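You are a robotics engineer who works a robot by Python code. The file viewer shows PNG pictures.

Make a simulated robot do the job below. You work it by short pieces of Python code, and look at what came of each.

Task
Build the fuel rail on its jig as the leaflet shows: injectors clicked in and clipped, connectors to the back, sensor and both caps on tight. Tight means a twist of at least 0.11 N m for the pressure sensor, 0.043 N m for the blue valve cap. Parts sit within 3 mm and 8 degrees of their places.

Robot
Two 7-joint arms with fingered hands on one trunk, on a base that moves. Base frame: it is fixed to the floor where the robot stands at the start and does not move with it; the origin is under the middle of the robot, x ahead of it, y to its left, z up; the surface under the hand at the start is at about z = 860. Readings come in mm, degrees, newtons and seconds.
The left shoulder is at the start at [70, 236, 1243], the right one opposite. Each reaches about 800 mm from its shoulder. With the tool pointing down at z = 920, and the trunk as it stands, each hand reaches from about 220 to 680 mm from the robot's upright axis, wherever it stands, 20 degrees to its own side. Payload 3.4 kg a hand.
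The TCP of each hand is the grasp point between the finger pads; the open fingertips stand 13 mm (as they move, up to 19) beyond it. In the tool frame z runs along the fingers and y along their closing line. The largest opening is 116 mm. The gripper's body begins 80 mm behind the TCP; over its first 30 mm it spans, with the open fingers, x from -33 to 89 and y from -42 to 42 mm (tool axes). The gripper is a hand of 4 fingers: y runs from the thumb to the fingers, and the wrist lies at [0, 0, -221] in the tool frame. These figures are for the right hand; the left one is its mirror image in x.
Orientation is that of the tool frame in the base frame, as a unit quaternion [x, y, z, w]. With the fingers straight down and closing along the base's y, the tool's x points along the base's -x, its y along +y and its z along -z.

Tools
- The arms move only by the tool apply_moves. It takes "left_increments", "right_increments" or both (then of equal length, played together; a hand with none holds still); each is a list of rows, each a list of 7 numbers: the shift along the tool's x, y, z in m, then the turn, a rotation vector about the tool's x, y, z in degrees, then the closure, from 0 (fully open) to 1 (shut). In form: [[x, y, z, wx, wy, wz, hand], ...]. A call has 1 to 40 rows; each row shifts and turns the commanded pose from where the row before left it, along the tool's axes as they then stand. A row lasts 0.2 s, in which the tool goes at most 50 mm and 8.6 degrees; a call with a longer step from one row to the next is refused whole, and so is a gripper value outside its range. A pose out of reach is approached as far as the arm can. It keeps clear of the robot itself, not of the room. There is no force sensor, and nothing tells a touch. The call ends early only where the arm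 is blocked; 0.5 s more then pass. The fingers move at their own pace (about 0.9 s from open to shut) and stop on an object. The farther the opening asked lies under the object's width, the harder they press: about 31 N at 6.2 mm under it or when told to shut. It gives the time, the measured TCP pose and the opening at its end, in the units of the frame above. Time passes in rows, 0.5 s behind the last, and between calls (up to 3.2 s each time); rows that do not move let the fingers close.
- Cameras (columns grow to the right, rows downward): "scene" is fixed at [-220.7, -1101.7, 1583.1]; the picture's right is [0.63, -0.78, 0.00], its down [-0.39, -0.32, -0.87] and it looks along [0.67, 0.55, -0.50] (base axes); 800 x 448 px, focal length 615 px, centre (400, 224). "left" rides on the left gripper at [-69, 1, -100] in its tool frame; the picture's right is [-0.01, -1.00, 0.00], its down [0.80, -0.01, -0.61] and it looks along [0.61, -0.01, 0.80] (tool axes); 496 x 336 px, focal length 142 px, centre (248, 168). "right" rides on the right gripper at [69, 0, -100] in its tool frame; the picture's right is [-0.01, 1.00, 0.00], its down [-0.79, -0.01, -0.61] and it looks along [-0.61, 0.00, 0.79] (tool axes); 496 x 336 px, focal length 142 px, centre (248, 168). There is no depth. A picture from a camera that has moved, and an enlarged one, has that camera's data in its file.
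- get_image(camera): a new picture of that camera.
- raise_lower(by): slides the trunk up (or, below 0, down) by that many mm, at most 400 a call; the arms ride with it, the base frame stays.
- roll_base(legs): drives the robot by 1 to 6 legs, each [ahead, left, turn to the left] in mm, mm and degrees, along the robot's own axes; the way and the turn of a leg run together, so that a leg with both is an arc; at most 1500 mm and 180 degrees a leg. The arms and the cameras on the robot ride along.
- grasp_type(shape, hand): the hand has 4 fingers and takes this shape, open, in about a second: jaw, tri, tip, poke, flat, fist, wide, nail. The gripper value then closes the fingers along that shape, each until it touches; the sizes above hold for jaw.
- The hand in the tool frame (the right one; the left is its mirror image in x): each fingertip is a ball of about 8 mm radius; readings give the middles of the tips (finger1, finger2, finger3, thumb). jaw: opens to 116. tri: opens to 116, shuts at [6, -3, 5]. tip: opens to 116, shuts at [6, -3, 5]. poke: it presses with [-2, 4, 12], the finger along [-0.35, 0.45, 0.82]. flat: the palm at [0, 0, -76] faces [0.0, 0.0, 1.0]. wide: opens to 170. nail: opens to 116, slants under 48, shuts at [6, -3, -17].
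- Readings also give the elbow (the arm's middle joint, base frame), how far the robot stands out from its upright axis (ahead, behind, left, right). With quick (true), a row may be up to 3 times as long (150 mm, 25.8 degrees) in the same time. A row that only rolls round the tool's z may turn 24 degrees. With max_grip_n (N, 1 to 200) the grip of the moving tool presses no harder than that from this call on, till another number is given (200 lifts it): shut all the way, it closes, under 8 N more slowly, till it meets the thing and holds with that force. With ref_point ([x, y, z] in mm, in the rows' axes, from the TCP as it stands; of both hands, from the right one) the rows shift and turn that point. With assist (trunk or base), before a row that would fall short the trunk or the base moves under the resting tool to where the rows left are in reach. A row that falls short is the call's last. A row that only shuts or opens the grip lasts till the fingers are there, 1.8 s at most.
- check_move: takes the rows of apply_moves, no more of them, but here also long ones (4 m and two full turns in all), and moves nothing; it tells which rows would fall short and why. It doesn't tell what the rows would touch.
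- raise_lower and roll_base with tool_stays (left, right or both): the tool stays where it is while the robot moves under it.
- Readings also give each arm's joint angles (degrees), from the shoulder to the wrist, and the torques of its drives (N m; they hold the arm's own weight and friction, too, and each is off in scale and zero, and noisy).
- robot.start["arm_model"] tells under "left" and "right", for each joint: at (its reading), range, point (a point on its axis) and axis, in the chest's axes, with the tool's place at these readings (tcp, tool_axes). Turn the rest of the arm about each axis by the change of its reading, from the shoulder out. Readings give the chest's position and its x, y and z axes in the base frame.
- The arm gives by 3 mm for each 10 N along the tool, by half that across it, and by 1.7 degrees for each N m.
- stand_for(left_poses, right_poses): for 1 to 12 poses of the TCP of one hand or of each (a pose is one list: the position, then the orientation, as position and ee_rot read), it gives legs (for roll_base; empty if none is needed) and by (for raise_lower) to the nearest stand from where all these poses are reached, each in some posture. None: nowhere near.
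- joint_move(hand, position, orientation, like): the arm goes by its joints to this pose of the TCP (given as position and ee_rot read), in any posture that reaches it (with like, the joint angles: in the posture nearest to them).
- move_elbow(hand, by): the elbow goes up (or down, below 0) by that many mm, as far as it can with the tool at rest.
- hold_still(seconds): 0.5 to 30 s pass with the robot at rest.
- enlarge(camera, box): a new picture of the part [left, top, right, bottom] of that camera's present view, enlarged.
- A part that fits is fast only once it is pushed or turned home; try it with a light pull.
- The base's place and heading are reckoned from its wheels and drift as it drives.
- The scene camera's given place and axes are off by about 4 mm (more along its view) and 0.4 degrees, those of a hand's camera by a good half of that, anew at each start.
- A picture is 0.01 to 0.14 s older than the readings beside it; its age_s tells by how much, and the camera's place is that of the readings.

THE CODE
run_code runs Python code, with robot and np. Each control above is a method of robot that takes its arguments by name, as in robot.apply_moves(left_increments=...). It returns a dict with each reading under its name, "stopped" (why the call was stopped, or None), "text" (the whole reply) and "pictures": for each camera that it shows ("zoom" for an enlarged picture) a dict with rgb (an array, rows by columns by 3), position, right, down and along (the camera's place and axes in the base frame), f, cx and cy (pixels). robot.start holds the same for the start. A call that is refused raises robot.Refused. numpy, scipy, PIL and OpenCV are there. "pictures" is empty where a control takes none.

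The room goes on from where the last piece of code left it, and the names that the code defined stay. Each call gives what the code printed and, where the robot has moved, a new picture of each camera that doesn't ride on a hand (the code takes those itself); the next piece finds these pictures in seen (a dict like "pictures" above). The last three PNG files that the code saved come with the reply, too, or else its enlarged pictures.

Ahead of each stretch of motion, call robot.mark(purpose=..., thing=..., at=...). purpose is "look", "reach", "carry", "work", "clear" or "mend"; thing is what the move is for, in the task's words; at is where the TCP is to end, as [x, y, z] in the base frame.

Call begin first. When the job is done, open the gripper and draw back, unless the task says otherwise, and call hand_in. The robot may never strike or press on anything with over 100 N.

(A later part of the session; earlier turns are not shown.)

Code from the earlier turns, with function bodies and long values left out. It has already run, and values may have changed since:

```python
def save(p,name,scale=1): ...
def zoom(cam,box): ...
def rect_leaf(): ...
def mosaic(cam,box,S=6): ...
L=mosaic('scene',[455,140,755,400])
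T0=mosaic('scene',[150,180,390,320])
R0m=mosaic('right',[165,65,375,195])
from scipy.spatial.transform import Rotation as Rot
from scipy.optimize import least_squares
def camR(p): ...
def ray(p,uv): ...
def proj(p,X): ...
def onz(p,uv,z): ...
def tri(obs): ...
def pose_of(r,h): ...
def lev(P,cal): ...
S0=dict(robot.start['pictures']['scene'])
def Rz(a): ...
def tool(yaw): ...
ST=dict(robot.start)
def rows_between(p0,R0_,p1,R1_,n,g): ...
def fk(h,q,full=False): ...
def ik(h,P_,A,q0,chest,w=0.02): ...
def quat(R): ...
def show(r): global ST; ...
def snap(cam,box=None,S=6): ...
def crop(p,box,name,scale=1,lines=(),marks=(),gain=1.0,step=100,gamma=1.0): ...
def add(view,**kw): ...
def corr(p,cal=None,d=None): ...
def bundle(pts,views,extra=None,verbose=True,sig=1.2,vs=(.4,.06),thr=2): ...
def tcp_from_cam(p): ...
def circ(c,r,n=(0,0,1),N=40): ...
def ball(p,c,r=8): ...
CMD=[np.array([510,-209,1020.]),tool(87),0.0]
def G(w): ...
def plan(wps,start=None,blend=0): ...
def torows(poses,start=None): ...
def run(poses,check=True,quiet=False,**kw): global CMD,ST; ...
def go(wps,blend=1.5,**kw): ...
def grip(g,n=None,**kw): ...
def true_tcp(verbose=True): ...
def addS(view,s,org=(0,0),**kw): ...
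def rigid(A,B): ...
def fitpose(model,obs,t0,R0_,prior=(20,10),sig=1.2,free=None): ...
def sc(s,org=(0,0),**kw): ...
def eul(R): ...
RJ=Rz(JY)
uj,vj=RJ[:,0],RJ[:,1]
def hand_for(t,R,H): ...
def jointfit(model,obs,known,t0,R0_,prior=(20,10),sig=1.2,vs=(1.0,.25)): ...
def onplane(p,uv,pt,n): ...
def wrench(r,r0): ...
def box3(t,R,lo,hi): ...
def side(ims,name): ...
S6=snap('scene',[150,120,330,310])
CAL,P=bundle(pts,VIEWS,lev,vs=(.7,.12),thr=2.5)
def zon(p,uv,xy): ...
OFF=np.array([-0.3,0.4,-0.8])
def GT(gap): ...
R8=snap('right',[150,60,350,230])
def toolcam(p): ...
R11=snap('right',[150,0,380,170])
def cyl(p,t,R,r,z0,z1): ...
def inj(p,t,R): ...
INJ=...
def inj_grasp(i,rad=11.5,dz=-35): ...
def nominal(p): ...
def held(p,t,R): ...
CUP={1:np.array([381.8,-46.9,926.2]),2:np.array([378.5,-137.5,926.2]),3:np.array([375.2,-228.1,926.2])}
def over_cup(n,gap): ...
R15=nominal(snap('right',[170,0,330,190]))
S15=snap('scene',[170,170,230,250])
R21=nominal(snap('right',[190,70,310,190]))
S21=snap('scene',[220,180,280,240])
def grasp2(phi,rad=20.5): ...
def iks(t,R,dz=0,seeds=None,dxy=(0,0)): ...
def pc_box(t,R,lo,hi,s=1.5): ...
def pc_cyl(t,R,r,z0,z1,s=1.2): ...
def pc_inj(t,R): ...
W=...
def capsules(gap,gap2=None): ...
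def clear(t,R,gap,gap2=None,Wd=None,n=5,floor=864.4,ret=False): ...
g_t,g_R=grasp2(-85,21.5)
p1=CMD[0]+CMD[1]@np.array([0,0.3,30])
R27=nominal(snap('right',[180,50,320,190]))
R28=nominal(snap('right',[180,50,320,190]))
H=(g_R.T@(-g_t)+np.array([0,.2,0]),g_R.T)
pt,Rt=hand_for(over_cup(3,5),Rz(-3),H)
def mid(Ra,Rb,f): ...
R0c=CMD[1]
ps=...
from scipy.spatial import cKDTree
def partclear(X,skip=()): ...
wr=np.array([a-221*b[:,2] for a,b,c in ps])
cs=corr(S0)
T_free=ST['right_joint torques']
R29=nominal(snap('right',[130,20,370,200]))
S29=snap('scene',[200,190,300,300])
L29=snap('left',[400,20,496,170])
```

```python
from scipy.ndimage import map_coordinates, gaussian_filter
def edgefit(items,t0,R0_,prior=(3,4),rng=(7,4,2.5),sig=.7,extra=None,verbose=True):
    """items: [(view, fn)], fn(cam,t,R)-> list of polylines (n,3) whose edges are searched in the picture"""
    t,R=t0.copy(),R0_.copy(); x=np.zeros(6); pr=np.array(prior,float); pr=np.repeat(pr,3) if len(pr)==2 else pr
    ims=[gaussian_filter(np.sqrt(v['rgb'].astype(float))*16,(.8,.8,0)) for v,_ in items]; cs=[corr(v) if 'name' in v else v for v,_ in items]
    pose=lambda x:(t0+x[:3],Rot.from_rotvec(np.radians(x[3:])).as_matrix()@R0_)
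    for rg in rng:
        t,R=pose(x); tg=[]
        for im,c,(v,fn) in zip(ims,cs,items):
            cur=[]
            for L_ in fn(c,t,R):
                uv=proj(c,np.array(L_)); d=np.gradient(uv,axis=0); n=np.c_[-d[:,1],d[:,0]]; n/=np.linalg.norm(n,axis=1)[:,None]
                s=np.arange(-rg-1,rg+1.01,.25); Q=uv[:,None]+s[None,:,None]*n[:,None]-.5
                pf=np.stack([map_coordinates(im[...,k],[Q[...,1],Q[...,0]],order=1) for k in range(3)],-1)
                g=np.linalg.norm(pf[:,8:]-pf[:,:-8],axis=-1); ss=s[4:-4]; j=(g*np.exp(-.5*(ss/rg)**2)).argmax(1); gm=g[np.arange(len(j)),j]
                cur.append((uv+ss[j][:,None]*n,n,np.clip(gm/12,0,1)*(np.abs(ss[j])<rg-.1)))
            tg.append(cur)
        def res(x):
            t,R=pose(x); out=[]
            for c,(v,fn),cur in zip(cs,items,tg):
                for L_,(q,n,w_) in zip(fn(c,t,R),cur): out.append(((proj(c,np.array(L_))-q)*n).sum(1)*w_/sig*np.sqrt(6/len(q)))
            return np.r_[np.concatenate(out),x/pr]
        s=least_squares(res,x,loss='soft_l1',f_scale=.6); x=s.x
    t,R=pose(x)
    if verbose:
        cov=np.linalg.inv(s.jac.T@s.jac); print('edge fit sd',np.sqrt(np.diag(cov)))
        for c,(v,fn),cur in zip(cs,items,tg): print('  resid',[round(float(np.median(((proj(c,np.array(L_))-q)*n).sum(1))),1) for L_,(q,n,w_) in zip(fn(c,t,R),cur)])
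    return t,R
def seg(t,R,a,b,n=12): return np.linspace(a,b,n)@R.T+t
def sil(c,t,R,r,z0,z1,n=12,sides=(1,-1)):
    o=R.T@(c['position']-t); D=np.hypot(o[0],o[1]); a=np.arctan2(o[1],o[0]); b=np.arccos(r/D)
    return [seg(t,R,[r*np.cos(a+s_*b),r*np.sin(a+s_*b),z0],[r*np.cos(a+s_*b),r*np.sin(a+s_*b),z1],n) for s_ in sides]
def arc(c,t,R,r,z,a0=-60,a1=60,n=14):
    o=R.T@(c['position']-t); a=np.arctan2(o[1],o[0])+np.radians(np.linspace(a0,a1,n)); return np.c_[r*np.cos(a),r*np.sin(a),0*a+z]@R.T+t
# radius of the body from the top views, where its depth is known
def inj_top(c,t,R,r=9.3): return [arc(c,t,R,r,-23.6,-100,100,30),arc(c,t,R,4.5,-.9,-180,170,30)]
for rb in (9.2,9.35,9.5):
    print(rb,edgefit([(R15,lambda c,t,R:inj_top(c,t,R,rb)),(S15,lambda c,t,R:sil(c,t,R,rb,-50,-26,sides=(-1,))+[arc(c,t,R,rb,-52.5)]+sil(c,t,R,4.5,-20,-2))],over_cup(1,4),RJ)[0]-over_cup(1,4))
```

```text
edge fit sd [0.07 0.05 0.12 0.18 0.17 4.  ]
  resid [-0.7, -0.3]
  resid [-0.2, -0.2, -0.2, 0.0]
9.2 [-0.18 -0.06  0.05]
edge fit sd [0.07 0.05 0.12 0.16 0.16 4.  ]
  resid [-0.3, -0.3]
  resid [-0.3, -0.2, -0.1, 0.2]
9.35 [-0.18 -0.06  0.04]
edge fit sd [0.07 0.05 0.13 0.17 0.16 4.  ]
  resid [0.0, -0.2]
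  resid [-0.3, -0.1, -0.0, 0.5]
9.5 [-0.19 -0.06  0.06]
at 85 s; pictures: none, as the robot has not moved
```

```python
for a,sa in(('p',1),('m',-1)):
    for b,sb in(('p',1),('m',-1)):
        for i in(1,2,3): P[f'K{i}{a}{b}']=CUP[i]+RJ@[12*sa,13*sb,0]; P[f'K{i}{a}{b}b']=CUP[i]+RJ@[12*sa,13*sb,-20]
for i in(1,2,3): P[f'K{i}']=CUP[i]
P['Kpipe']=CUP[2]+RJ@[0,-145.3,0]; P['Kpipe'][2]=zon(corr(S6),np.array([807,1056])/1.2,P['Kpipe'])[0]; print(P['Kpipe'],zon(corr(S6),np.array([807,1056])/1.2,P['Kpipe']))
def locate(vw,o,vs=(1,.25)):
    jointfit({},[],[(vw,o)],np.zeros(3),np.eye(3),vs=vs)
locate(R29,sc(1,K3mm=(274,441),K3pm=(330,675),K3mp=(355,419),K3=(345,539),K2mm=(471,388),K2mp=(497,382),s_pm=(428,261)))
def inj_side(c,t,R):
    return sil(c,t,R,9.5,-50,-25,sides=(1,))+sil(c,t,R,9.5,-50,-44,6,sides=(-1,))+sil(c,t,R,9.5,-27,-24.5,4,sides=(-1,))+sil(c,t,R,4.55,-20,-2)+sil(c,t,R,7,-71,-64,8)+[arc(c,t,R,9.5,-52.4,-70,70),seg(t,R,(27,-7.6,-29),(27,-7.6,-41)),seg(t,R,(9.5,-7.5,-27.8),(19,-7.5,-27.8)),seg(t,R,(9.5,-7.5,-41.8),(19,-7.5,-41.8))]
t0=over_cup(3,5)+[-1,0,0]
c=corr(R29); print([np.round(proj(c,L_)[[0,-1]]).tolist() for L_ in inj_side(c,t0,Rz(-3))])
```

```text
[ 373.18 -282.7   927.84] (np.float64(927.8444526432197), np.float64(-0.3556926421036924))
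fit rms px 2.07 {'K3mm': [-3.3, 0.5], 'K3mp': [2.7, -0.3], 'K2mp': [3.0, -0.7], 's_pm': [-4.7, 0.2]}
 cam delta [-0.51 -0.88  1.02  0.3  -0.09  0.05]
[[[583.0, 613.0], [784.0, 611.0]], [[572.0, 441.0], [624.0, 441.0]], [[771.0, 440.0], [793.0, 440.0]], [[825.0, 568.0], [972.0, 567.0]], [[829.0, 487.0], [981.0, 485.0]], [[412.0, 593.0], [468.0, 592.0]], [[395.0, 467.0], [454.0, 466.0]], [[548.0, 445.0], [560.0, 610.0]], [[751.0, 761.0], [659.0, 762.0]], [[764.0, 625.0], [762.0, 702.0]], [[646.0, 626.0], [650.0, 703.0]]]
at 85 s; pictures: none, as the robot has not moved
```

```python
INJ.update(opb=(26.9,8.1,-42.3),omb=(26.9,-8.1,-42.3),ipb=(19.7,8.1,-42.3),imb=(19.7,-8.1,-42.3),bb=(0,0,-52.4))
t1,R1_=fitpose(INJ,[(R29,sc(1,top=(1010,527),bt=(831,529),bb=(572,535),bot=(388,543),om=(781,772),omb=(668,773),im=(778,708),imb=(667,713)))],over_cup(3,5),Rz(-3),prior=(3,3))
print(t1-over_cup(3,5),eul(R1_))
def inj_side(c,t,R):
    return sil(c,t,R,9.5,-50,-25,sides=(-1,))+sil(c,t,R,9.5,-50,-44,6,sides=(1,))+sil(c,t,R,9.5,-27,-24.5,4,sides=(1,))+sil(c,t,R,4.55,-20,-2)+sil(c,t,R,7,-71,-64,8)+[arc(c,t,R,9.5,-52.4,-70,70),seg(t,R,(26.8,-7.6,-29),(26.8,-7.6,-41))]
t2,R2_=edgefit([(R29,inj_side)],t1,R1_)
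print(t2-over_cup(3,5),eul(R2_),'stem',t2+R2_@INJ['bot']-CUP[3])
crop(R29,[250,380,1050,820],'a.png',2,gamma=.6,lines=inj_side(corr(R29),t2,R2_)+[(circ(CUP[3],7.6),(255,0,0))]+[(l,(255,0,0)) for l in box3(CUP[3],RJ,(-12,-13,-20),(12,13,0))]+[(l,(0,160,255)) for l in box3(t2,R2_,(19.7,-8.1,-42.3),(27,8.1,-27.3))])
```

```text
fit rms px 3.606223464074318 max 8.740276944380867
[-1.22 -0.61  1.91] [-2.82 -0.07 -3.06]
edge fit sd [ 0.15  0.74  0.09  0.63  0.11 24.06]
  resid [-1.5, 2.1, 3.1, 2.7, 0.2, -0.0, -0.0, 0.0, 0.7]
[-1.59 -3.86  1.97] [-11.34  -1.56   2.55] stem [ 0.41 -0.59  7.07]
at 85 s; pictures: a.png
```

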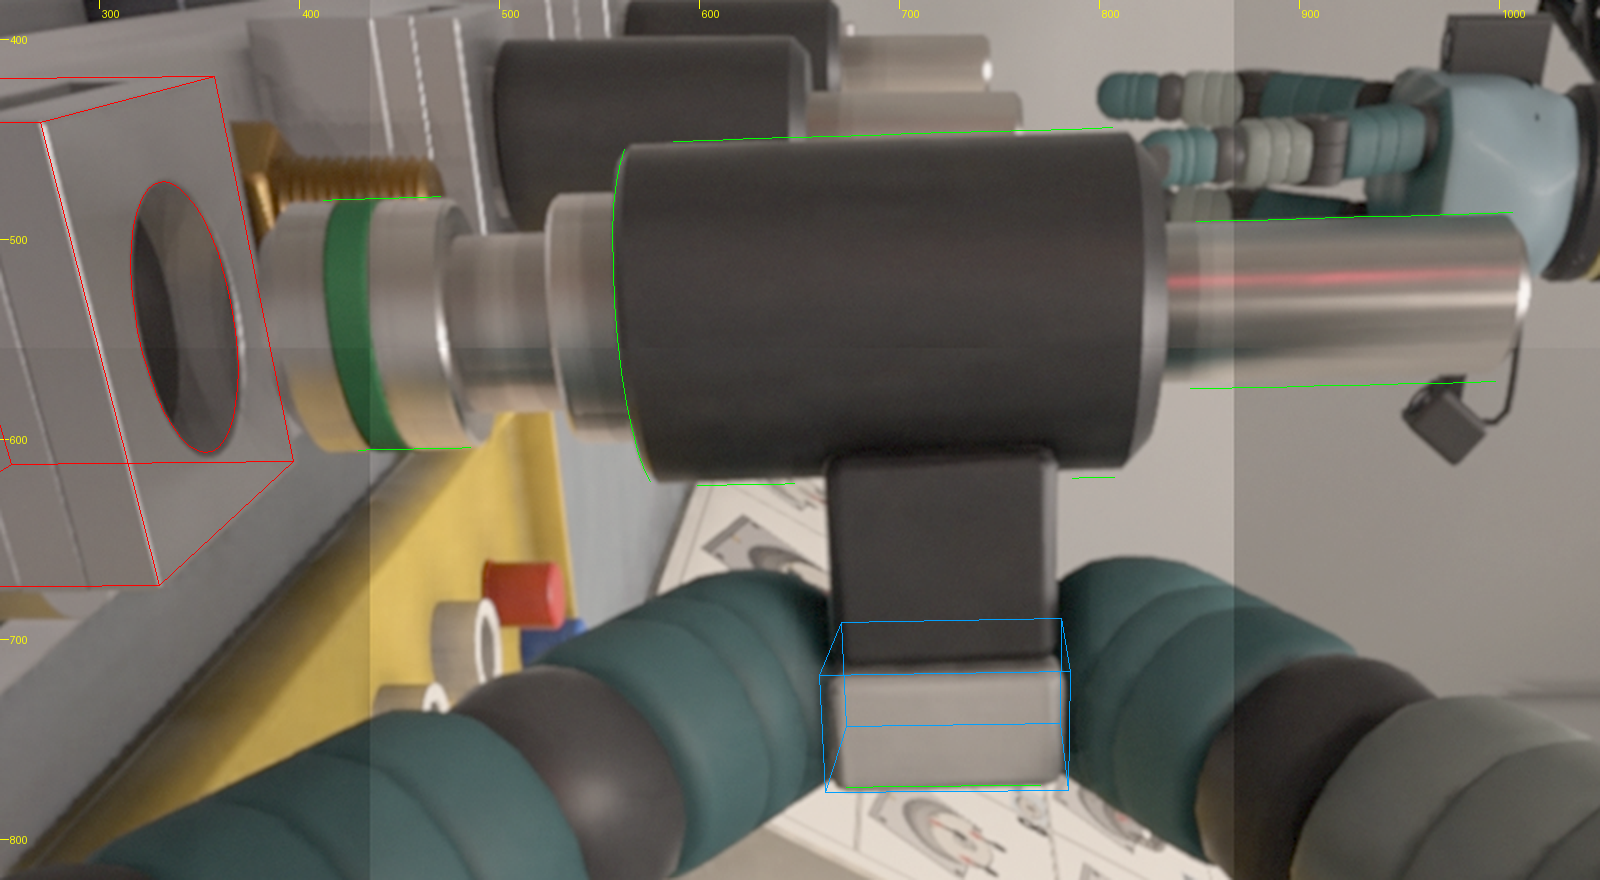

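```python
def edgefit2(items,p0,sd,rng=(6,3.5,2),sig=.7):
    """generic: items [(view, fn(cam,p)->polylines)], p a parameter vector with prior sd"""
    p0=np.array(p0,float); sd=np.array(sd,float); x=np.zeros(len(p0))
    ims=[gaussian_filter(np.sqrt(v['rgb'].astype(float))*16,(.7,.7,0)) for v,_ in items]; cs=[corr(v) if 'name' in v else v for v,_ in items]
    for rg0 in rng:
        tg=[]
        for im,c,(v,fn) in zip(ims,cs,items):
            cur=[]; rg=rg0 if v.get('name')!='scene' else max(1.8,rg0*.55)
            for L_ in fn(c,p0+x*sd):
                uv=proj(c,np.array(L_)); d=np.gradient(uv,axis=0); n=np.c_[-d[:,1],d[:,0]]; n/=np.linalg.norm(n,axis=1)[:,None]
                s=np.arange(-rg-1,rg+1.01,.125); Q=uv[:,None]+s[None,:,None]*n[:,None]-.5
                pf=np.stack([map_coordinates(im[...,k],[Q[...,1],Q[...,0]],order=1) for k in range(3)],-1)
                g=np.linalg.norm(pf[:,16:]-pf[:,:-16],axis=-1); ss=s[8:-8]; j=(g*np.exp(-.5*(ss/(2*rg))**2)).argmax(1); gm=g[np.arange(len(j)),j]
                cur.append((uv+ss[j][:,None]*n,n,np.clip(gm/12,0,1)*(np.abs(ss[j])<rg-.15)))
            tg.append(cur)
        def res(x):
            out=[]
            for c,(v,fn),cur in zip(cs,items,tg):
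                for L_,(q,n,w_) in zip(fn(c,p0+x*sd),cur): out.append(((proj(c,np.array(L_))-q)*n).sum(1)*w_/sig*np.sqrt(8/len(q)))
            return np.r_[np.concatenate(out),x]
        s=least_squares(res,x,loss='soft_l1',f_scale=.8); x=s.x
    p=p0+x*sd; e=np.sqrt(np.diag(np.linalg.inv(s.jac.T@s.jac)))*sd
    for c,(v,fn),cur in zip(cs,items,tg): print('  resid',[round(float(np.median(((proj(c,np.array(L_))-q)*n).sum(1))),1) for L_,(q,n,w_) in zip(fn(c,p),cur)])
    return p,e
def PR(p,i,R0_): return p[i:i+3],Rot.from_rotvec(np.radians(p[i+3:i+6])).as_matrix()@R0_
# shape: 0 rb,1 rn,2 rs,3 zbb,4 zo1,5 zo2,6 zch,7 rtop
def f_side(c,p):
    t,R=PR(p,8,Rz(-3)); rb,rn,rs,zbb,zo1,zo2,zch,rt=p[:8]
    return sil(c,t,R,rb,-50,-25,sides=(-1,))+sil(c,t,R,rb,-50,-44,6,sides=(1,))+sil(c,t,R,rb,-26.5,-24.5,4,sides=(1,))+sil(c,t,R,rn,-20,-2,sides=(-1,))+sil(c,t,R,rs,-71,-64,8)+[arc(c,t,R,rb,zbb,-60,60),arc(c,t,R,rs,zo1,-70,70),arc(c,t,R,rs,zo2,-70,70),arc(c,t,R,rb,zch,-60,50),arc(c,t,R,rt,0,-50,50,8)]
def f_scene(i,R0_):
    def f(c,p):
        t,R=PR(p,i,R0_); rb,rn,rs,zbb,zo1,zo2,zch,rt=p[:8]
        return sil(c,t,R,rb,-50,-26,sides=(-1,))+sil(c,t,R,rb,-51,-46,5,sides=(1,))+[arc(c,t,R,rb,zbb,-70,70),arc(c,t,R,rs,zo1,-70,70),arc(c,t,R,rs,zo2,-70,70),arc(c,t,R,rt,0,-50,50,10)]+sil(c,t,R,rn,-20,-3)
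    return f
def f_top(i,R0_):
    def f(c,p):
        t,R=PR(p,i,R0_); rb,rn,rs,zbb,zo1,zo2,zch,rt=p[:8]
        return [arc(c,t,R,rb,zch,-100,100,24),arc(c,t,R,rt,0,-180,170,24)]
    return f
p0=np.r_[9.35,4.55,7,-52.4,-67,-69.5,-23.5,3.7, over_cup(3,5)+[-1.5,-.5,1.9],0,-1.5,0, over_cup(1,4)+[-.18,-.06,.05],0,0,0, 495.88,-77.32,962.66,0,0,0]
R21R=Rot.from_euler('zyx',[-22.71,-2.22,-1.04],degrees=True).as_matrix()
p_,e_=edgefit2([(R29,f_side),(S15,f_scene(14,RJ)),(R15,f_top(14,RJ)),(S21,f_scene(20,R21R)),(R21,f_top(20,R21R))],p0,[.3,.2,.2,.6,1,1,.6,.3]+[2,2,2,3,3,.01]*3)
print(p_[:8],e_[:8]); t2,R2_=PR(p_,8,Rz(-3)); print(t2-over_cup(3,5),eul(R2_),e_[8:14],'stem',t2+R2_@INJ['bot']-CUP[3])
side([crop(R29,[350,420,1050,660],None,1.7,gamma=.6,lines=f_side(corr(R29),p_)),crop(S15,[70,130,180,350],None,4,gamma=.6,lines=f_scene(14,RJ)(corr(S15),p_))],'a.png')
```

```text
resid [0.5, -0.2, 0.2, -0.1, 0.1, 0.0, -0.3, 0.1, 0.1, 0.1, -0.2]
  resid [-0.5, 0.2, 0.4, 0.0, 0.1, -0.6, -0.0, 0.1]
  resid [-0.6, -0.0]
  resid [0.3, 0.1, 0.2, -0.4, -0.1, -0.7, 1.4, 1.1]
  resid [2.5, -0.1]
[  9.34   4.56   7.05 -52.52 -66.97 -69.41 -23.3    3.82] [0.02 0.04 0.03 0.12 0.13 0.14 0.1  0.03]
[-0.86  0.17  1.51] [-3.   -1.06 -0.42] [0.07 0.28 0.09 0.37 0.1  0.01] stem [ 0.5  -0.37  6.52]
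at 85 s; pictures: a.png
```

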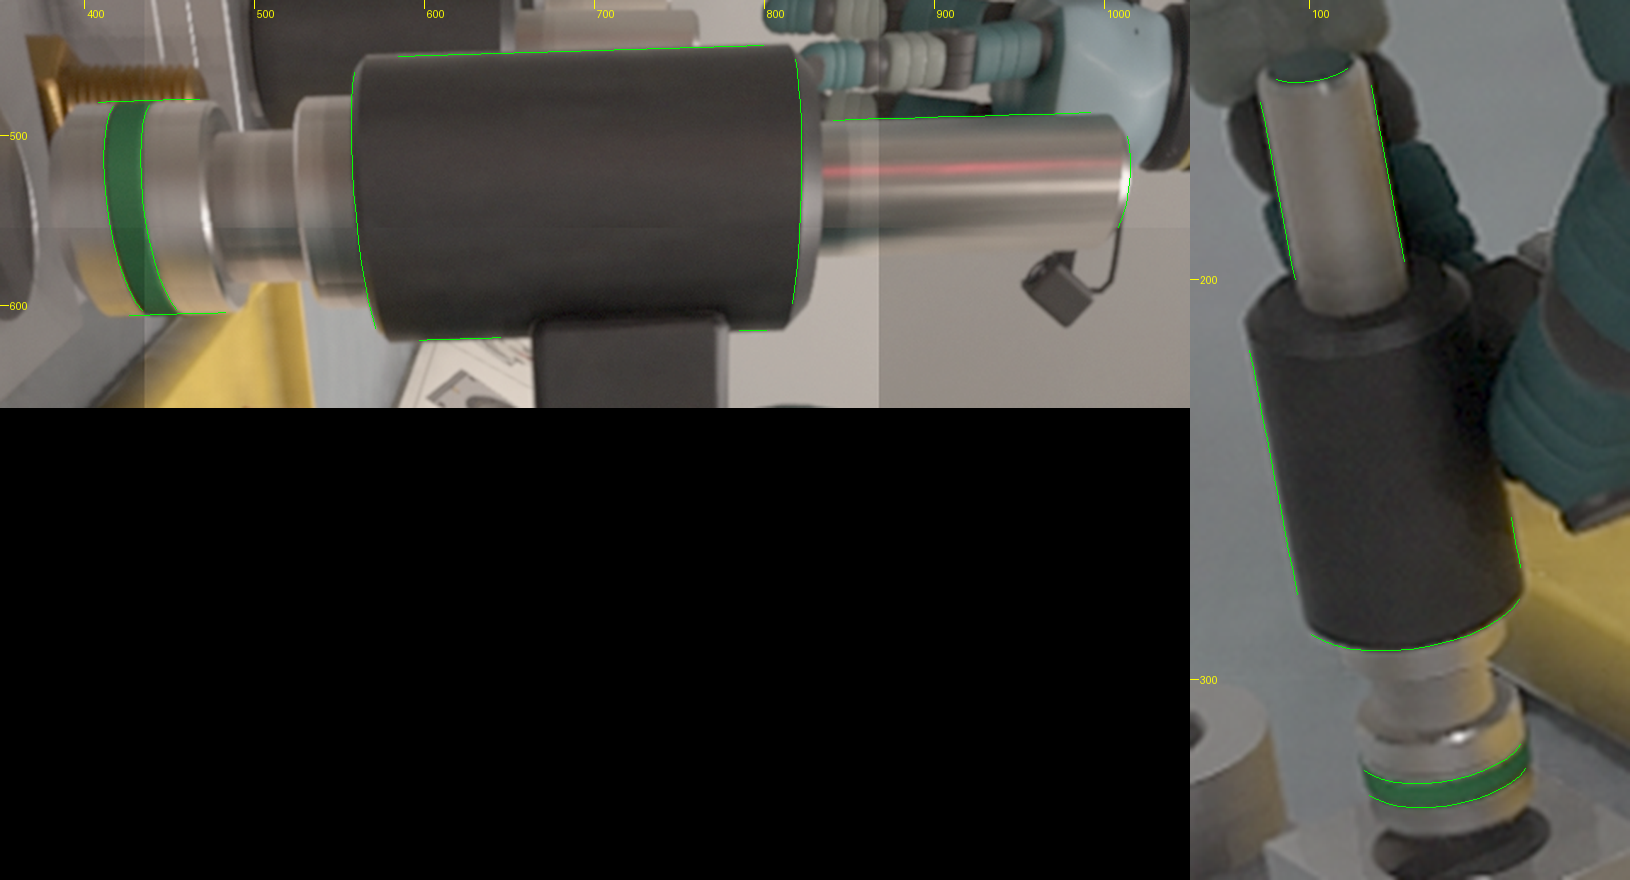

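```python
stem=t2+R2_@INJ['bot']; dR=Rot.align_vectors([[0,0,1]],[R2_[:,2]])[0].as_matrix()
pA=CUP[3]+[0,0,3]+dR@(CMD[0]-stem); RA=dR@CMD[1]
print(clear(pA+OFF-[0,0,22.5],RA,12,-4))
go([(pA,RA,None,2),(pA-[0,0,14],None,None,3.5)],blend=.5)
print(wrench(ST,T_free))
R30=nominal(snap('right',[160,60,320,160])); crop(R30,[0,0,960,600],'a.png',1.4,gamma=.7)
```

```text
[(1.1, 'thknuckle', 'rail'), (1.4, 'thtip', 'cup3'), (2.3, 'thmid', 'cup3'), (2.6, 'thprox', 'rail'), (3.8, 'thmid', 'rail')]
stopped None; time 86.6; right_position [417.2, -232.7, 952.9]; right_grip_width 7.8; right_joint angles [63.8, 72.2, -101.1, 59.7, 2.5, 104.6, 54.7]; right_joint torques [7.52, 4.0, 2.59, -0.52, 0.7, 0.42, -0.07]; right_fingertips [[18.4, 13.3, 5.0], [-19.1, 6.3, 4.5], [-19.1, -5.6, 4.2], [18.0, -11.8, 3.1]]; yaw/tilt [-1.06  2.18 90.34]
[ 0.43  0.23 -0.91  0.13  0.01  0.14]
at 87 s; pictures: scene, a.png
```

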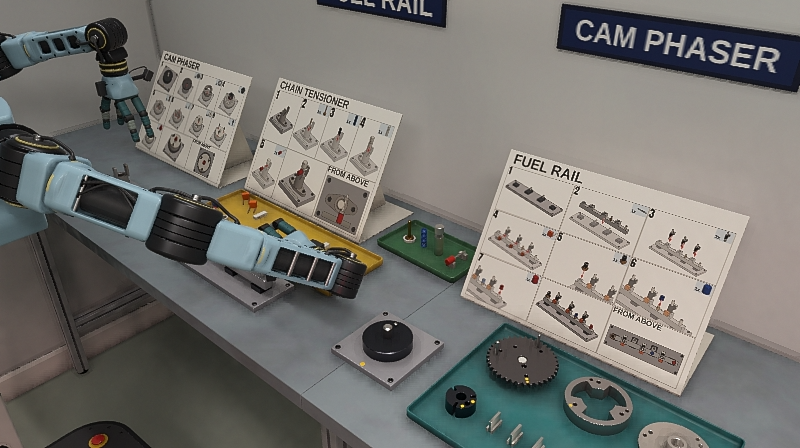

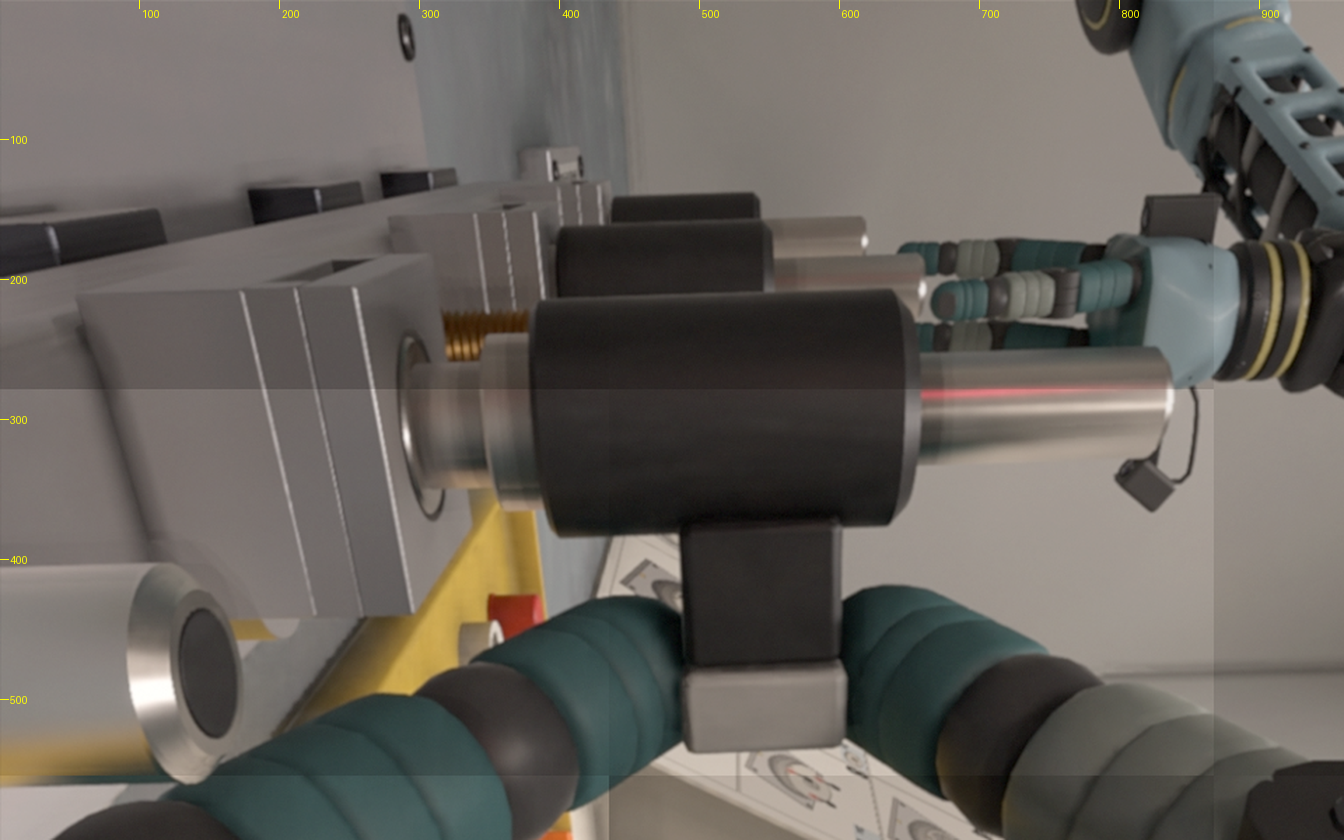

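```python
robot.mark(purpose='work',thing='fallen injector',at=list(pA-[0,0,22.5]))
run([(pA-[0,0,z],CMD[1],1.) for z in(17,20,22.5,24,25)],max_grip_n=18)
print(wrench(ST,T_free))
R31=nominal(snap('right',[160,60,320,160])); crop(R31,[0,0,960,600],'a.png',1.4,gamma=.7,lines=f_side(corr(R31),np.r_[p_[:8],CUP[3]+[0,0,54],0,0,0])[:0])
```

```text
stopped None; time 88.1; right_position [417.0, -233.0, 942.9]; right_grip_width 7.5; right_joint angles [62.3, 70.3, -101.3, 56.9, 3.0, 105.6, 53.4]; right_joint torques [5.79, 3.41, 0.78, -0.52, -0.47, -0.21, -0.22]; right_fingertips [[18.9, 14.2, 5.1], [-18.1, 4.6, 2.6], [-19.1, -5.6, 4.2], [18.3, -11.1, 3.4]]; yaw/tilt [-1.23  2.18 90.51]
[-0.57  1.15 -6.68  0.04 -0.15  0.19]
at 88 s; pictures: scene, a.png
```

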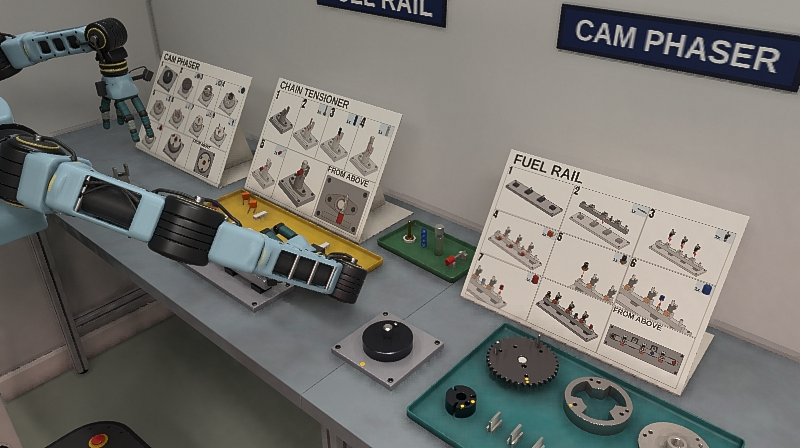

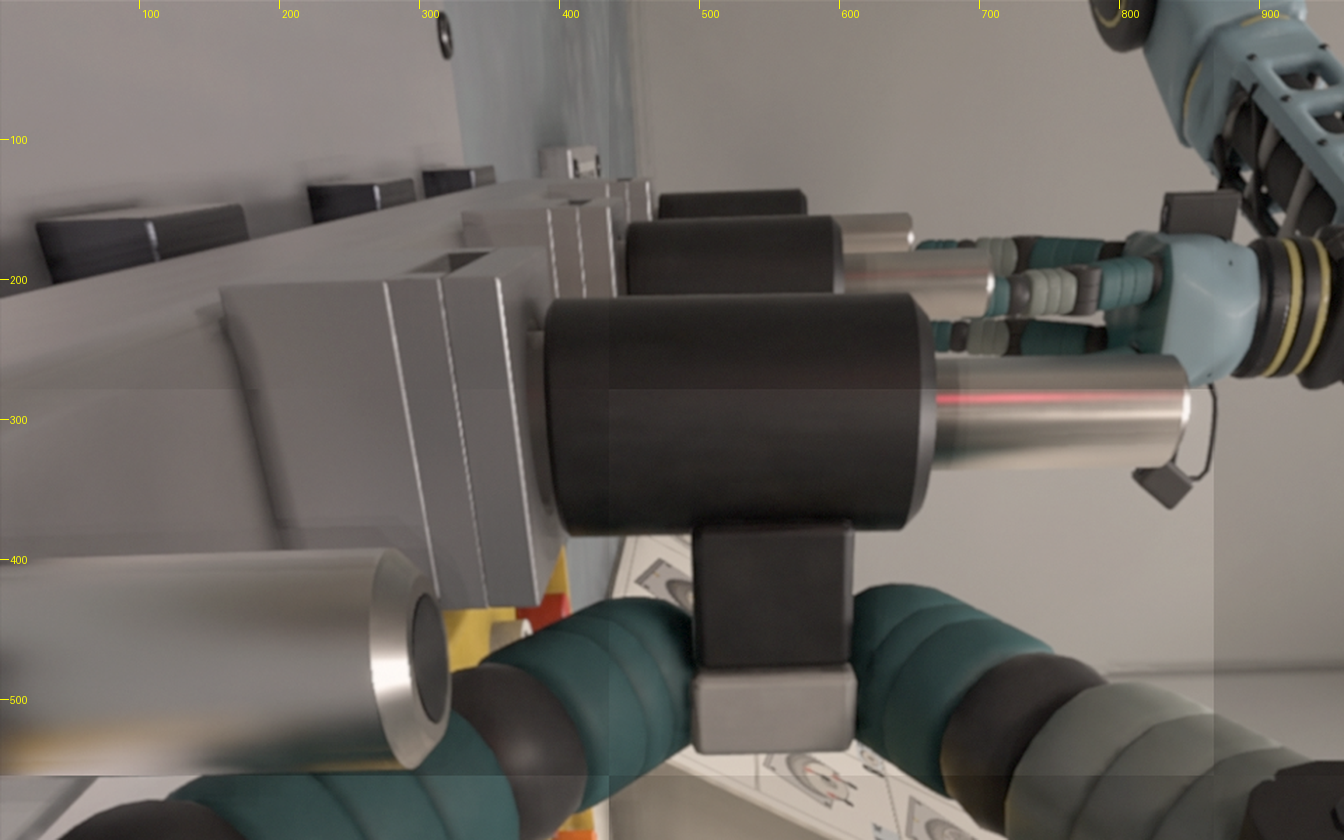

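```python
run([(pA-[0,0,z],CMD[1],1.) for z in(26,23,20.5,19)])
print(wrench(ST,T_free))
R32=nominal(snap('right',[160,60,320,160])); crop(R32,[0,0,960,600],'a.png',1.4,gamma=.7)
```

```text
stopped None; time 89.4; right_position [417.2, -233.8, 946.8]; right_grip_width 7.8; right_joint angles [62.8, 71.3, -101.0, 58.2, 2.6, 105.1, 53.8]; right_joint torques [9.29, 4.58, 3.52, 0.18, 1.46, 0.66, -0.01]; right_fingertips [[18.7, 11.7, 5.4], [-18.1, 4.6, 2.6], [-19.1, -5.6, 4.2], [17.6, -12.9, 4.4]]; yaw/tilt [-1.06  2.18 90.34]
[ 0.95  0.8   3.41 -0.04  0.06 -0.02]
at 89 s; pictures: scene, a.png
```

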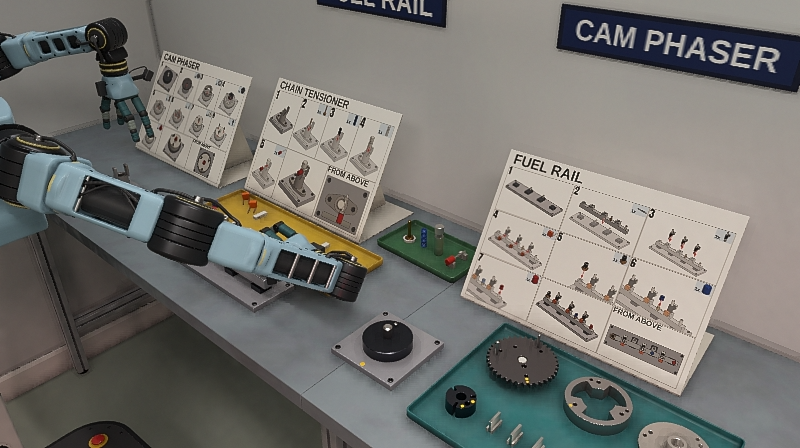

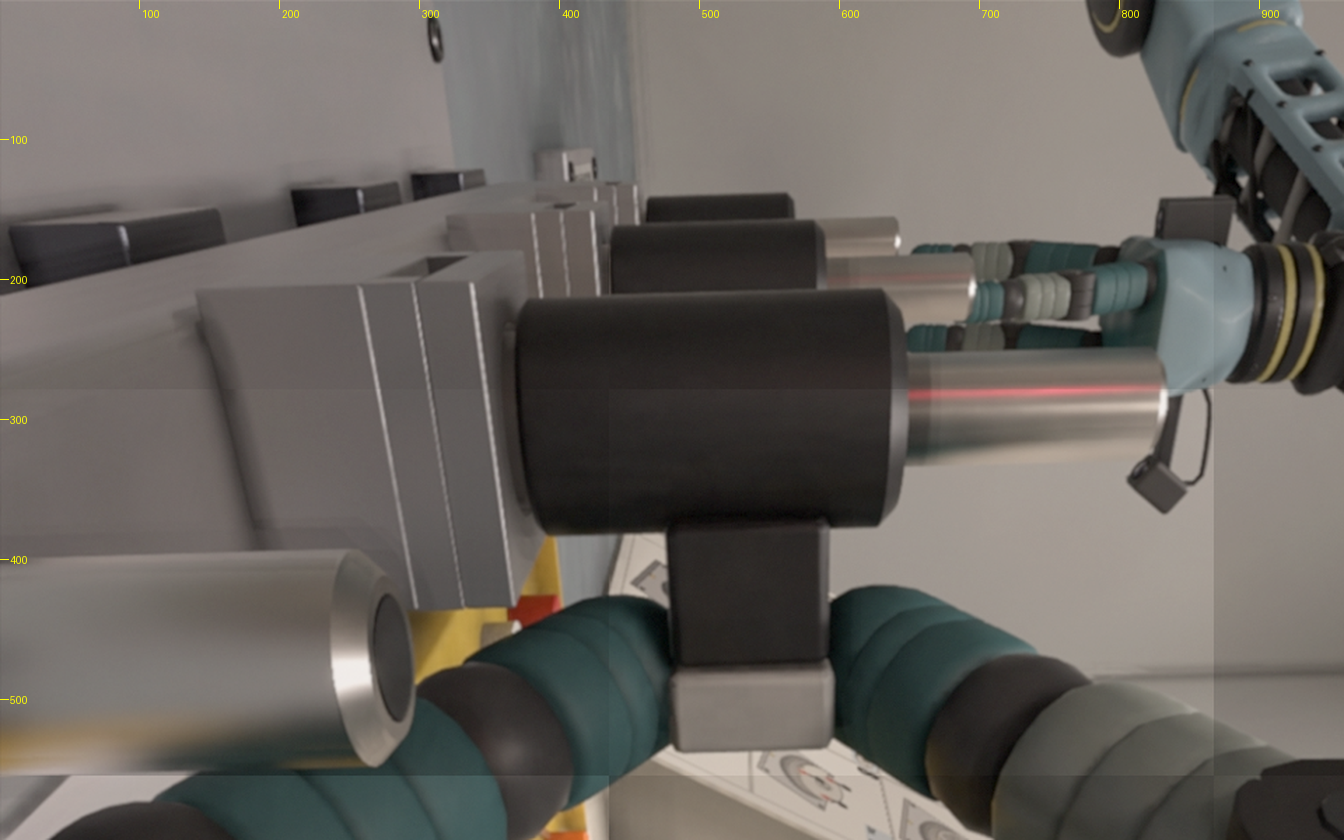

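```python
side([crop(R8,[50,150,310,410],None,3.5,gamma=.8,step=50),crop(R11,[120,490,340,920],None,2.2,gamma=.8,step=50)],'a.png')
side([crop(T0,[540,60,660,210],None,6,gamma=.7,step=20),crop(T0,[1050,540,1200,640],None,6,gamma=.7,step=20)],'b.png')
side([crop(R0m,[60,450,190,560],None,6,gamma=.7,step=20),crop(L,[1040,1010,1130,1090],None,1,step=0).resize((1,1)),crop(L,[770,820,900,910],None,6,gamma=.9,step=0)],'c.png')
```

```text
at 89 s; pictures: a.png, b.png, c.png
```

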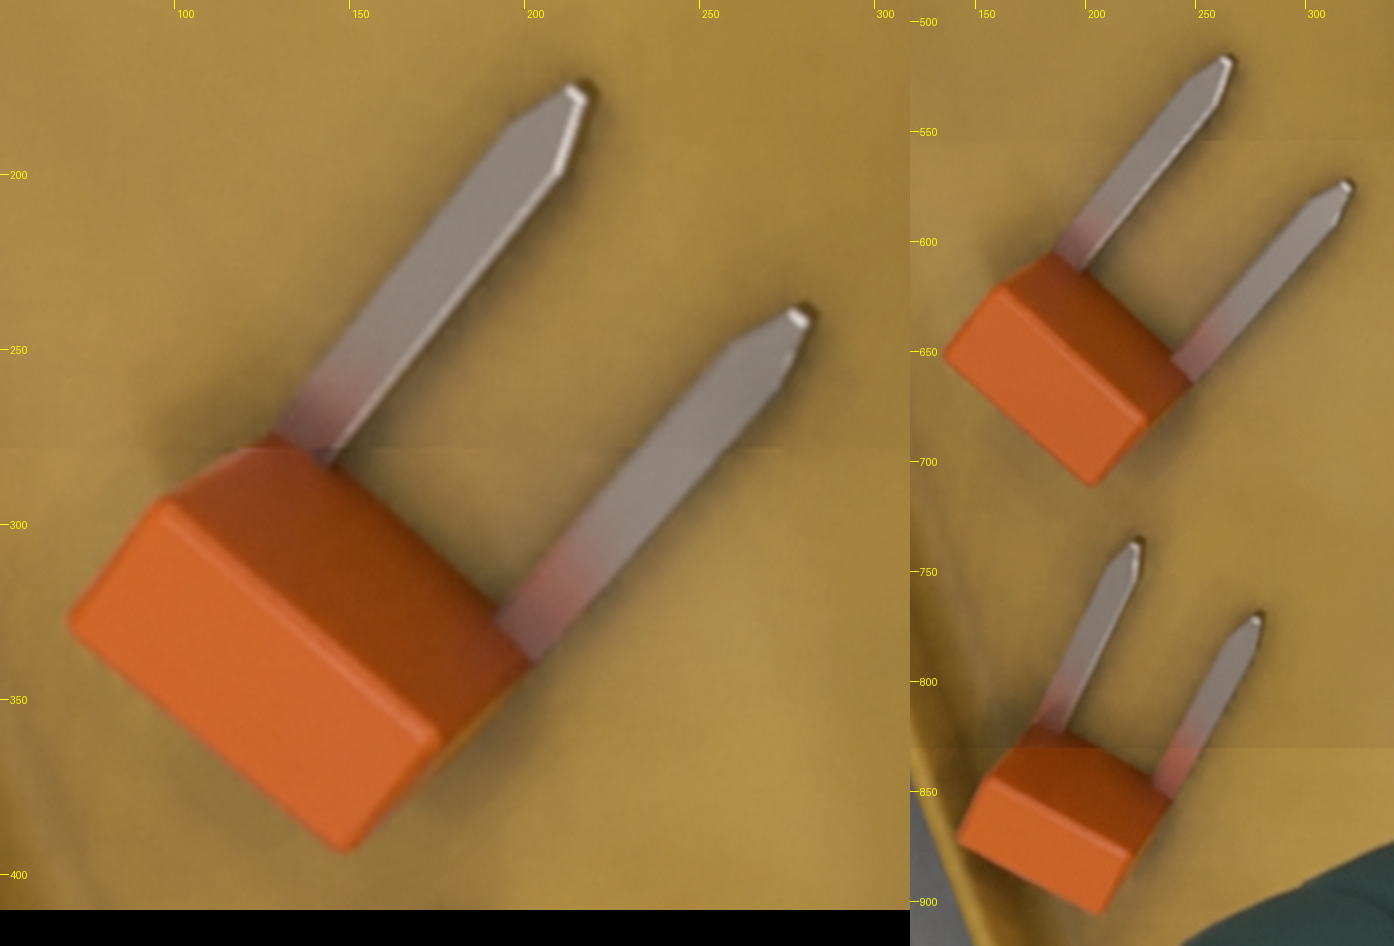

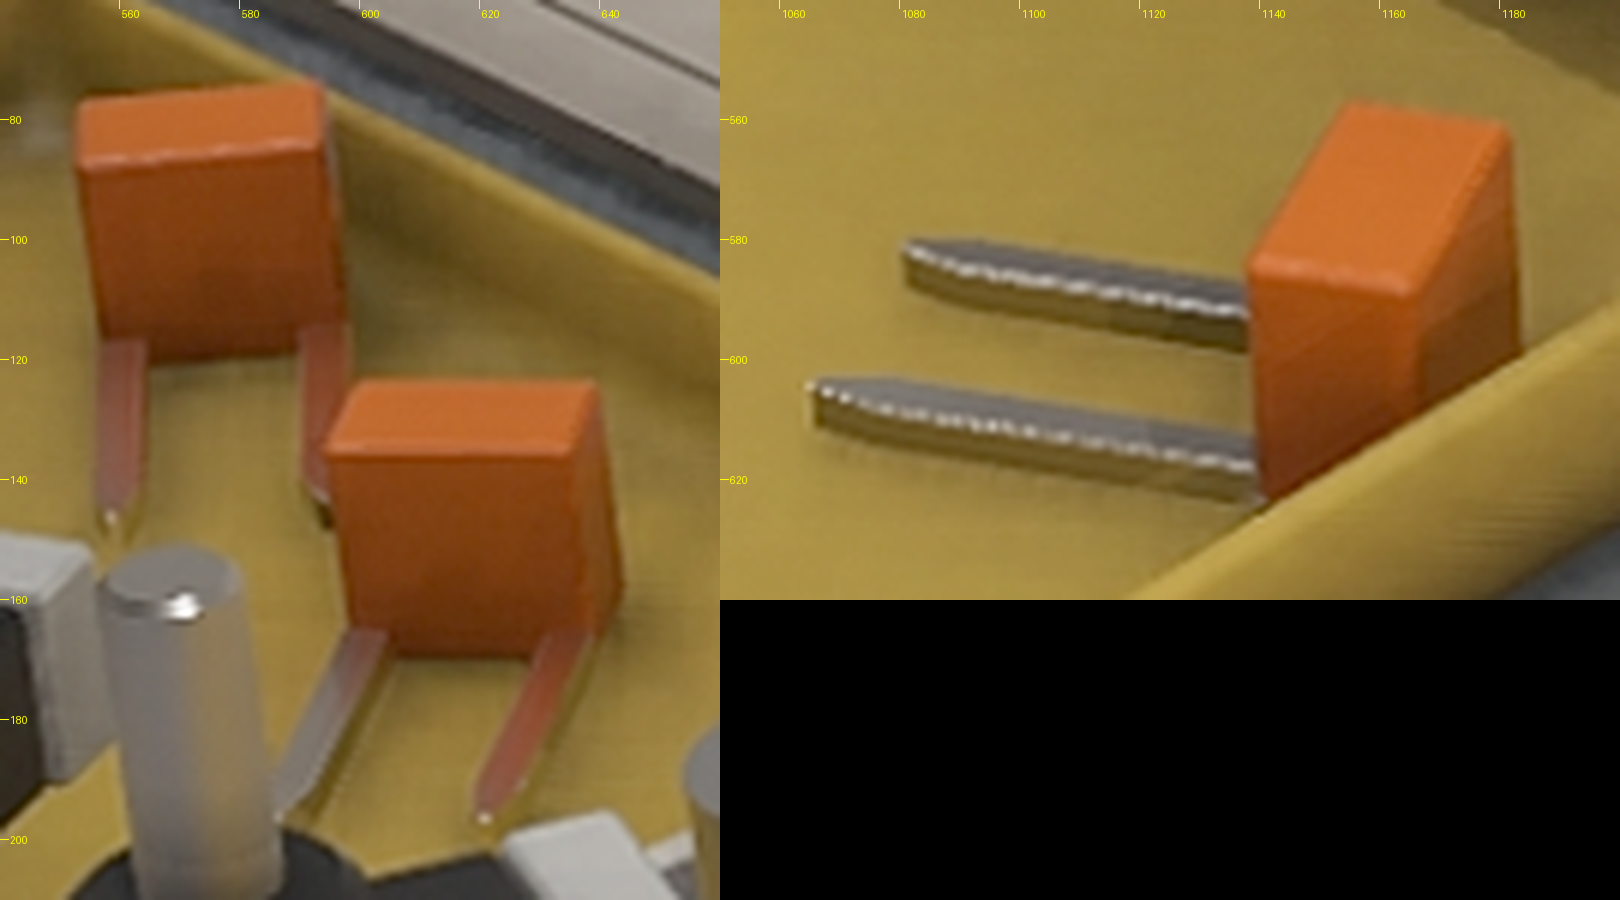

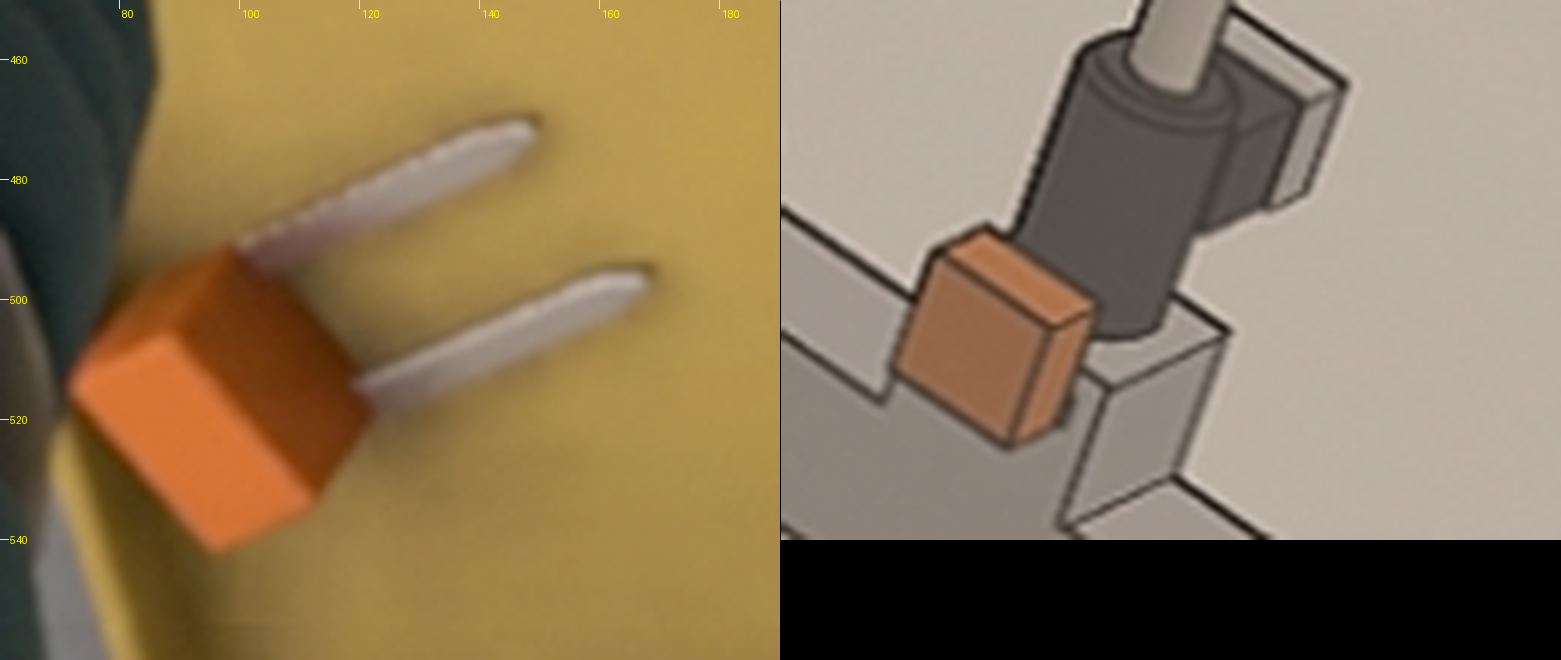

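```python
def clipmodel(d,w,h,Lp,tp,yt):
    return dict(fL=(0,w/2,h),fR=(0,-w/2,h),bL=(-d,w/2,h),bR=(-d,-w/2,h),tL=(Lp,yt,tp),tR=(Lp,-yt,tp),rL=(0,w/2,tp),rR=(0,-w/2,tp))
o11=(120-910/2.2,490)
OB={'A':[(T0,sc(6,(540,60),fR=(77,167),fL=(326,146),bR=(78,100),bL=(322,80),tR=(112,517),rR=(98,341),rL=(349,325))),(R11,sc(2.2,o11,tL=(1135,545),tR=(1256,620),fL=(988,774),fR=(1135,854),bL=(958,840),bR=(1100,916),rL=(1035,722),rR=(1172,800)))],
'B':[(T0,sc(6,(540,60),fR=(324,447),fL=(574,452),bR=(358,380),bL=(598,381),tR=(280,818),tL=(485,818),rR=(345,631),rL=(595,630))),(R8,sc(3.5,(50,150),tL=(577,93),tR=(799,318),fL=(163,500),fR=(442,742),bL=(66,622),bR=(346,855),rL=(275,430),rR=(535,661))),(R11,sc(2.2,o11,tL=(1227,61),tR=(1346,186),fL=(1001,285),fR=(1150,420),bL=(942,354),bR=(1091,487),rL=(1056,251),rR=(1194,381)))],
'C':[(T0,sc(6,(1050-120,540),fL=(1247,272),bL=(1416,297),fR=(1348,99),bR=(1510,122),tL=(812,386),tR=(905,247))),(R0m,sc(6,(60,450),tL=(533,128),tR=(648,280),fL=(171,331),fR=(313,503),bL=(66,386),bR=(217,556),rL=(236,243),rR=(378,415)))]}
locate(R8,sc(1,I2=(588,22),s_pp=(981,334),red=(577,543),I1=(592,465)),vs=(.7,.15))
locate(R11,sc(1,I2=(594,377),s_pp=(941,659),Jboss=(1299,602)),vs=(.7,.15))
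def res(x):
    m=clipmodel(*x[:6]); out=[]
    for i,k in enumerate('ABC'):
        t=x[6+4*i:9+4*i]; R=Rz(x[9+4*i])
        for vw,o in OB[k]:
            c=corr(vw)
            for n,uv in o.items(): out+=list(proj(c,t+R@np.array(m[n]))-uv)
    return np.r_[out,(x[4]-2.6)/.2,[(x[8+4*i]-864.4)/.3 for i in range(3)]]
s=least_squares(res,[10,17,18,24,2.6,7,600,65,864.4,-130,585,15,864.4,-145,497,-368,864.4,115],loss='soft_l1')
print(s.x[:6],s.x[6:].reshape(3,4),np.sqrt(np.mean(s.fun**2)))
CL={k:(s.x[6+4*i:9+4*i].copy(),s.x[9+4*i]) for i,k in enumerate('ABC')}; CD=s.x[:6].copy(); CLIP=clipmodel(*CD)
c=corr(R29)
for uv in [(222,434),(283,421),(309,423),(250,435)]: print('slot',RJ.T@(onplane(c,uv,CUP[3]-12*uj,uj)-CUP[3]))
locate(R31,sc(1.4,K3mm=(498,279),K3pm=(538,605),K2mm=(608,203),s_pm=(446,36)))
for uv in [(386,283),(440,280),(498,279)]: print('lines',RJ.T@(onplane(corr(R31),np.array(uv)/1.4,CUP[3]-13*vj,vj)-CUP[3]))
```

```text
fit rms px 0.64 {}
 cam delta [-0.83 -0.59  0.13  0.02 -0.1  -0.3 ]
fit rms px 0.99 {}
 cam delta [ 0.29  0.27  0.37  0.02  0.07 -0.24]
[ 9.66 16.62 16.61 26.62  2.79  7.06] [[ 602.19   62.04  864.55 -129.62]
 [ 584.77   13.99  864.58 -142.3 ]
 [ 495.52 -370.19  864.43  113.94]] 1.0550741344090204
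slot [-12.    -5.1   -8.63]
slot [-12.    10.44  -8.39]
slot [-12.     7.41  -4.01]
slot [-12.    -6.4   -5.01]
fit rms px 0.84 {}
 cam delta [-0.19 -0.08  2.36 -0.08  0.04  0.14]
lines [-11.92 -13.    -8.05]
lines [-11.99 -13.    -4.16]
lines [-11.93 -13.    -0.01]
at 89 s; pictures: none, as the robot has not moved
```

```python
TR=Rz(-1.85)
def f_rim(which):
    def f(c,p):
        # p: y of the -y wall's inner top edge, its slope, thickness, top z, x of the +x wall's inner edge, slope, table z
        yi,sy,th,zt,xi,sx,z0=p; out=[]
        ly=lambda dy,z,a,b:np.array([[x,yi+sy*(x-500)+dy,z] for x in np.linspace(a,b,14)])
        lx=lambda dx,z,a,b:np.array([[xi+sx*y+dx,y,z] for y in np.linspace(a,b,14)])
        for w_,d,z,a,b in which:
            out.append((ly if w_=='y' else lx)({'i':0,'o':th*(-1 if w_=='y' else 1)}[d],{'t':zt,'b':z0,'f':864.4}[z],a,b))
        return out
    return f
p0=np.array([-383,-.032,2.5,874.3,615.5,.033,862])
a=crop(T0,[1020,520,1300,720],None,3.5,gamma=.8,step=0,lines=f_rim([('y','i','t',455,560),('y','o','t',455,560),('y','o','b',455,560)])(None,p0))
b=crop(T0,[480,30,760,230],None,3.5,gamma=.8,step=0,lines=f_rim([('x','i','t',-30,100),('x','o','t',-30,100),('x','i','f',-30,100)])(None,p0))
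side([a,b],'a.png')
a=crop(R11,[0,450,340,1000],None,1.8,gamma=.8,step=0,lines=f_rim([('x','i','t',-30,100),('x','o','t',-30,100),('x','i','f',-30,100)])(None,p0))
b=crop(R0m,[40,380,200,640],None,3.8,gamma=.8,step=0,lines=f_rim([('y','i','t',455,560),('y','o','t',455,560),('y','i','f',455,560)])(None,p0))
side([a,b],'b.png')
```

```text
at 89 s; pictures: a.png, b.png
```

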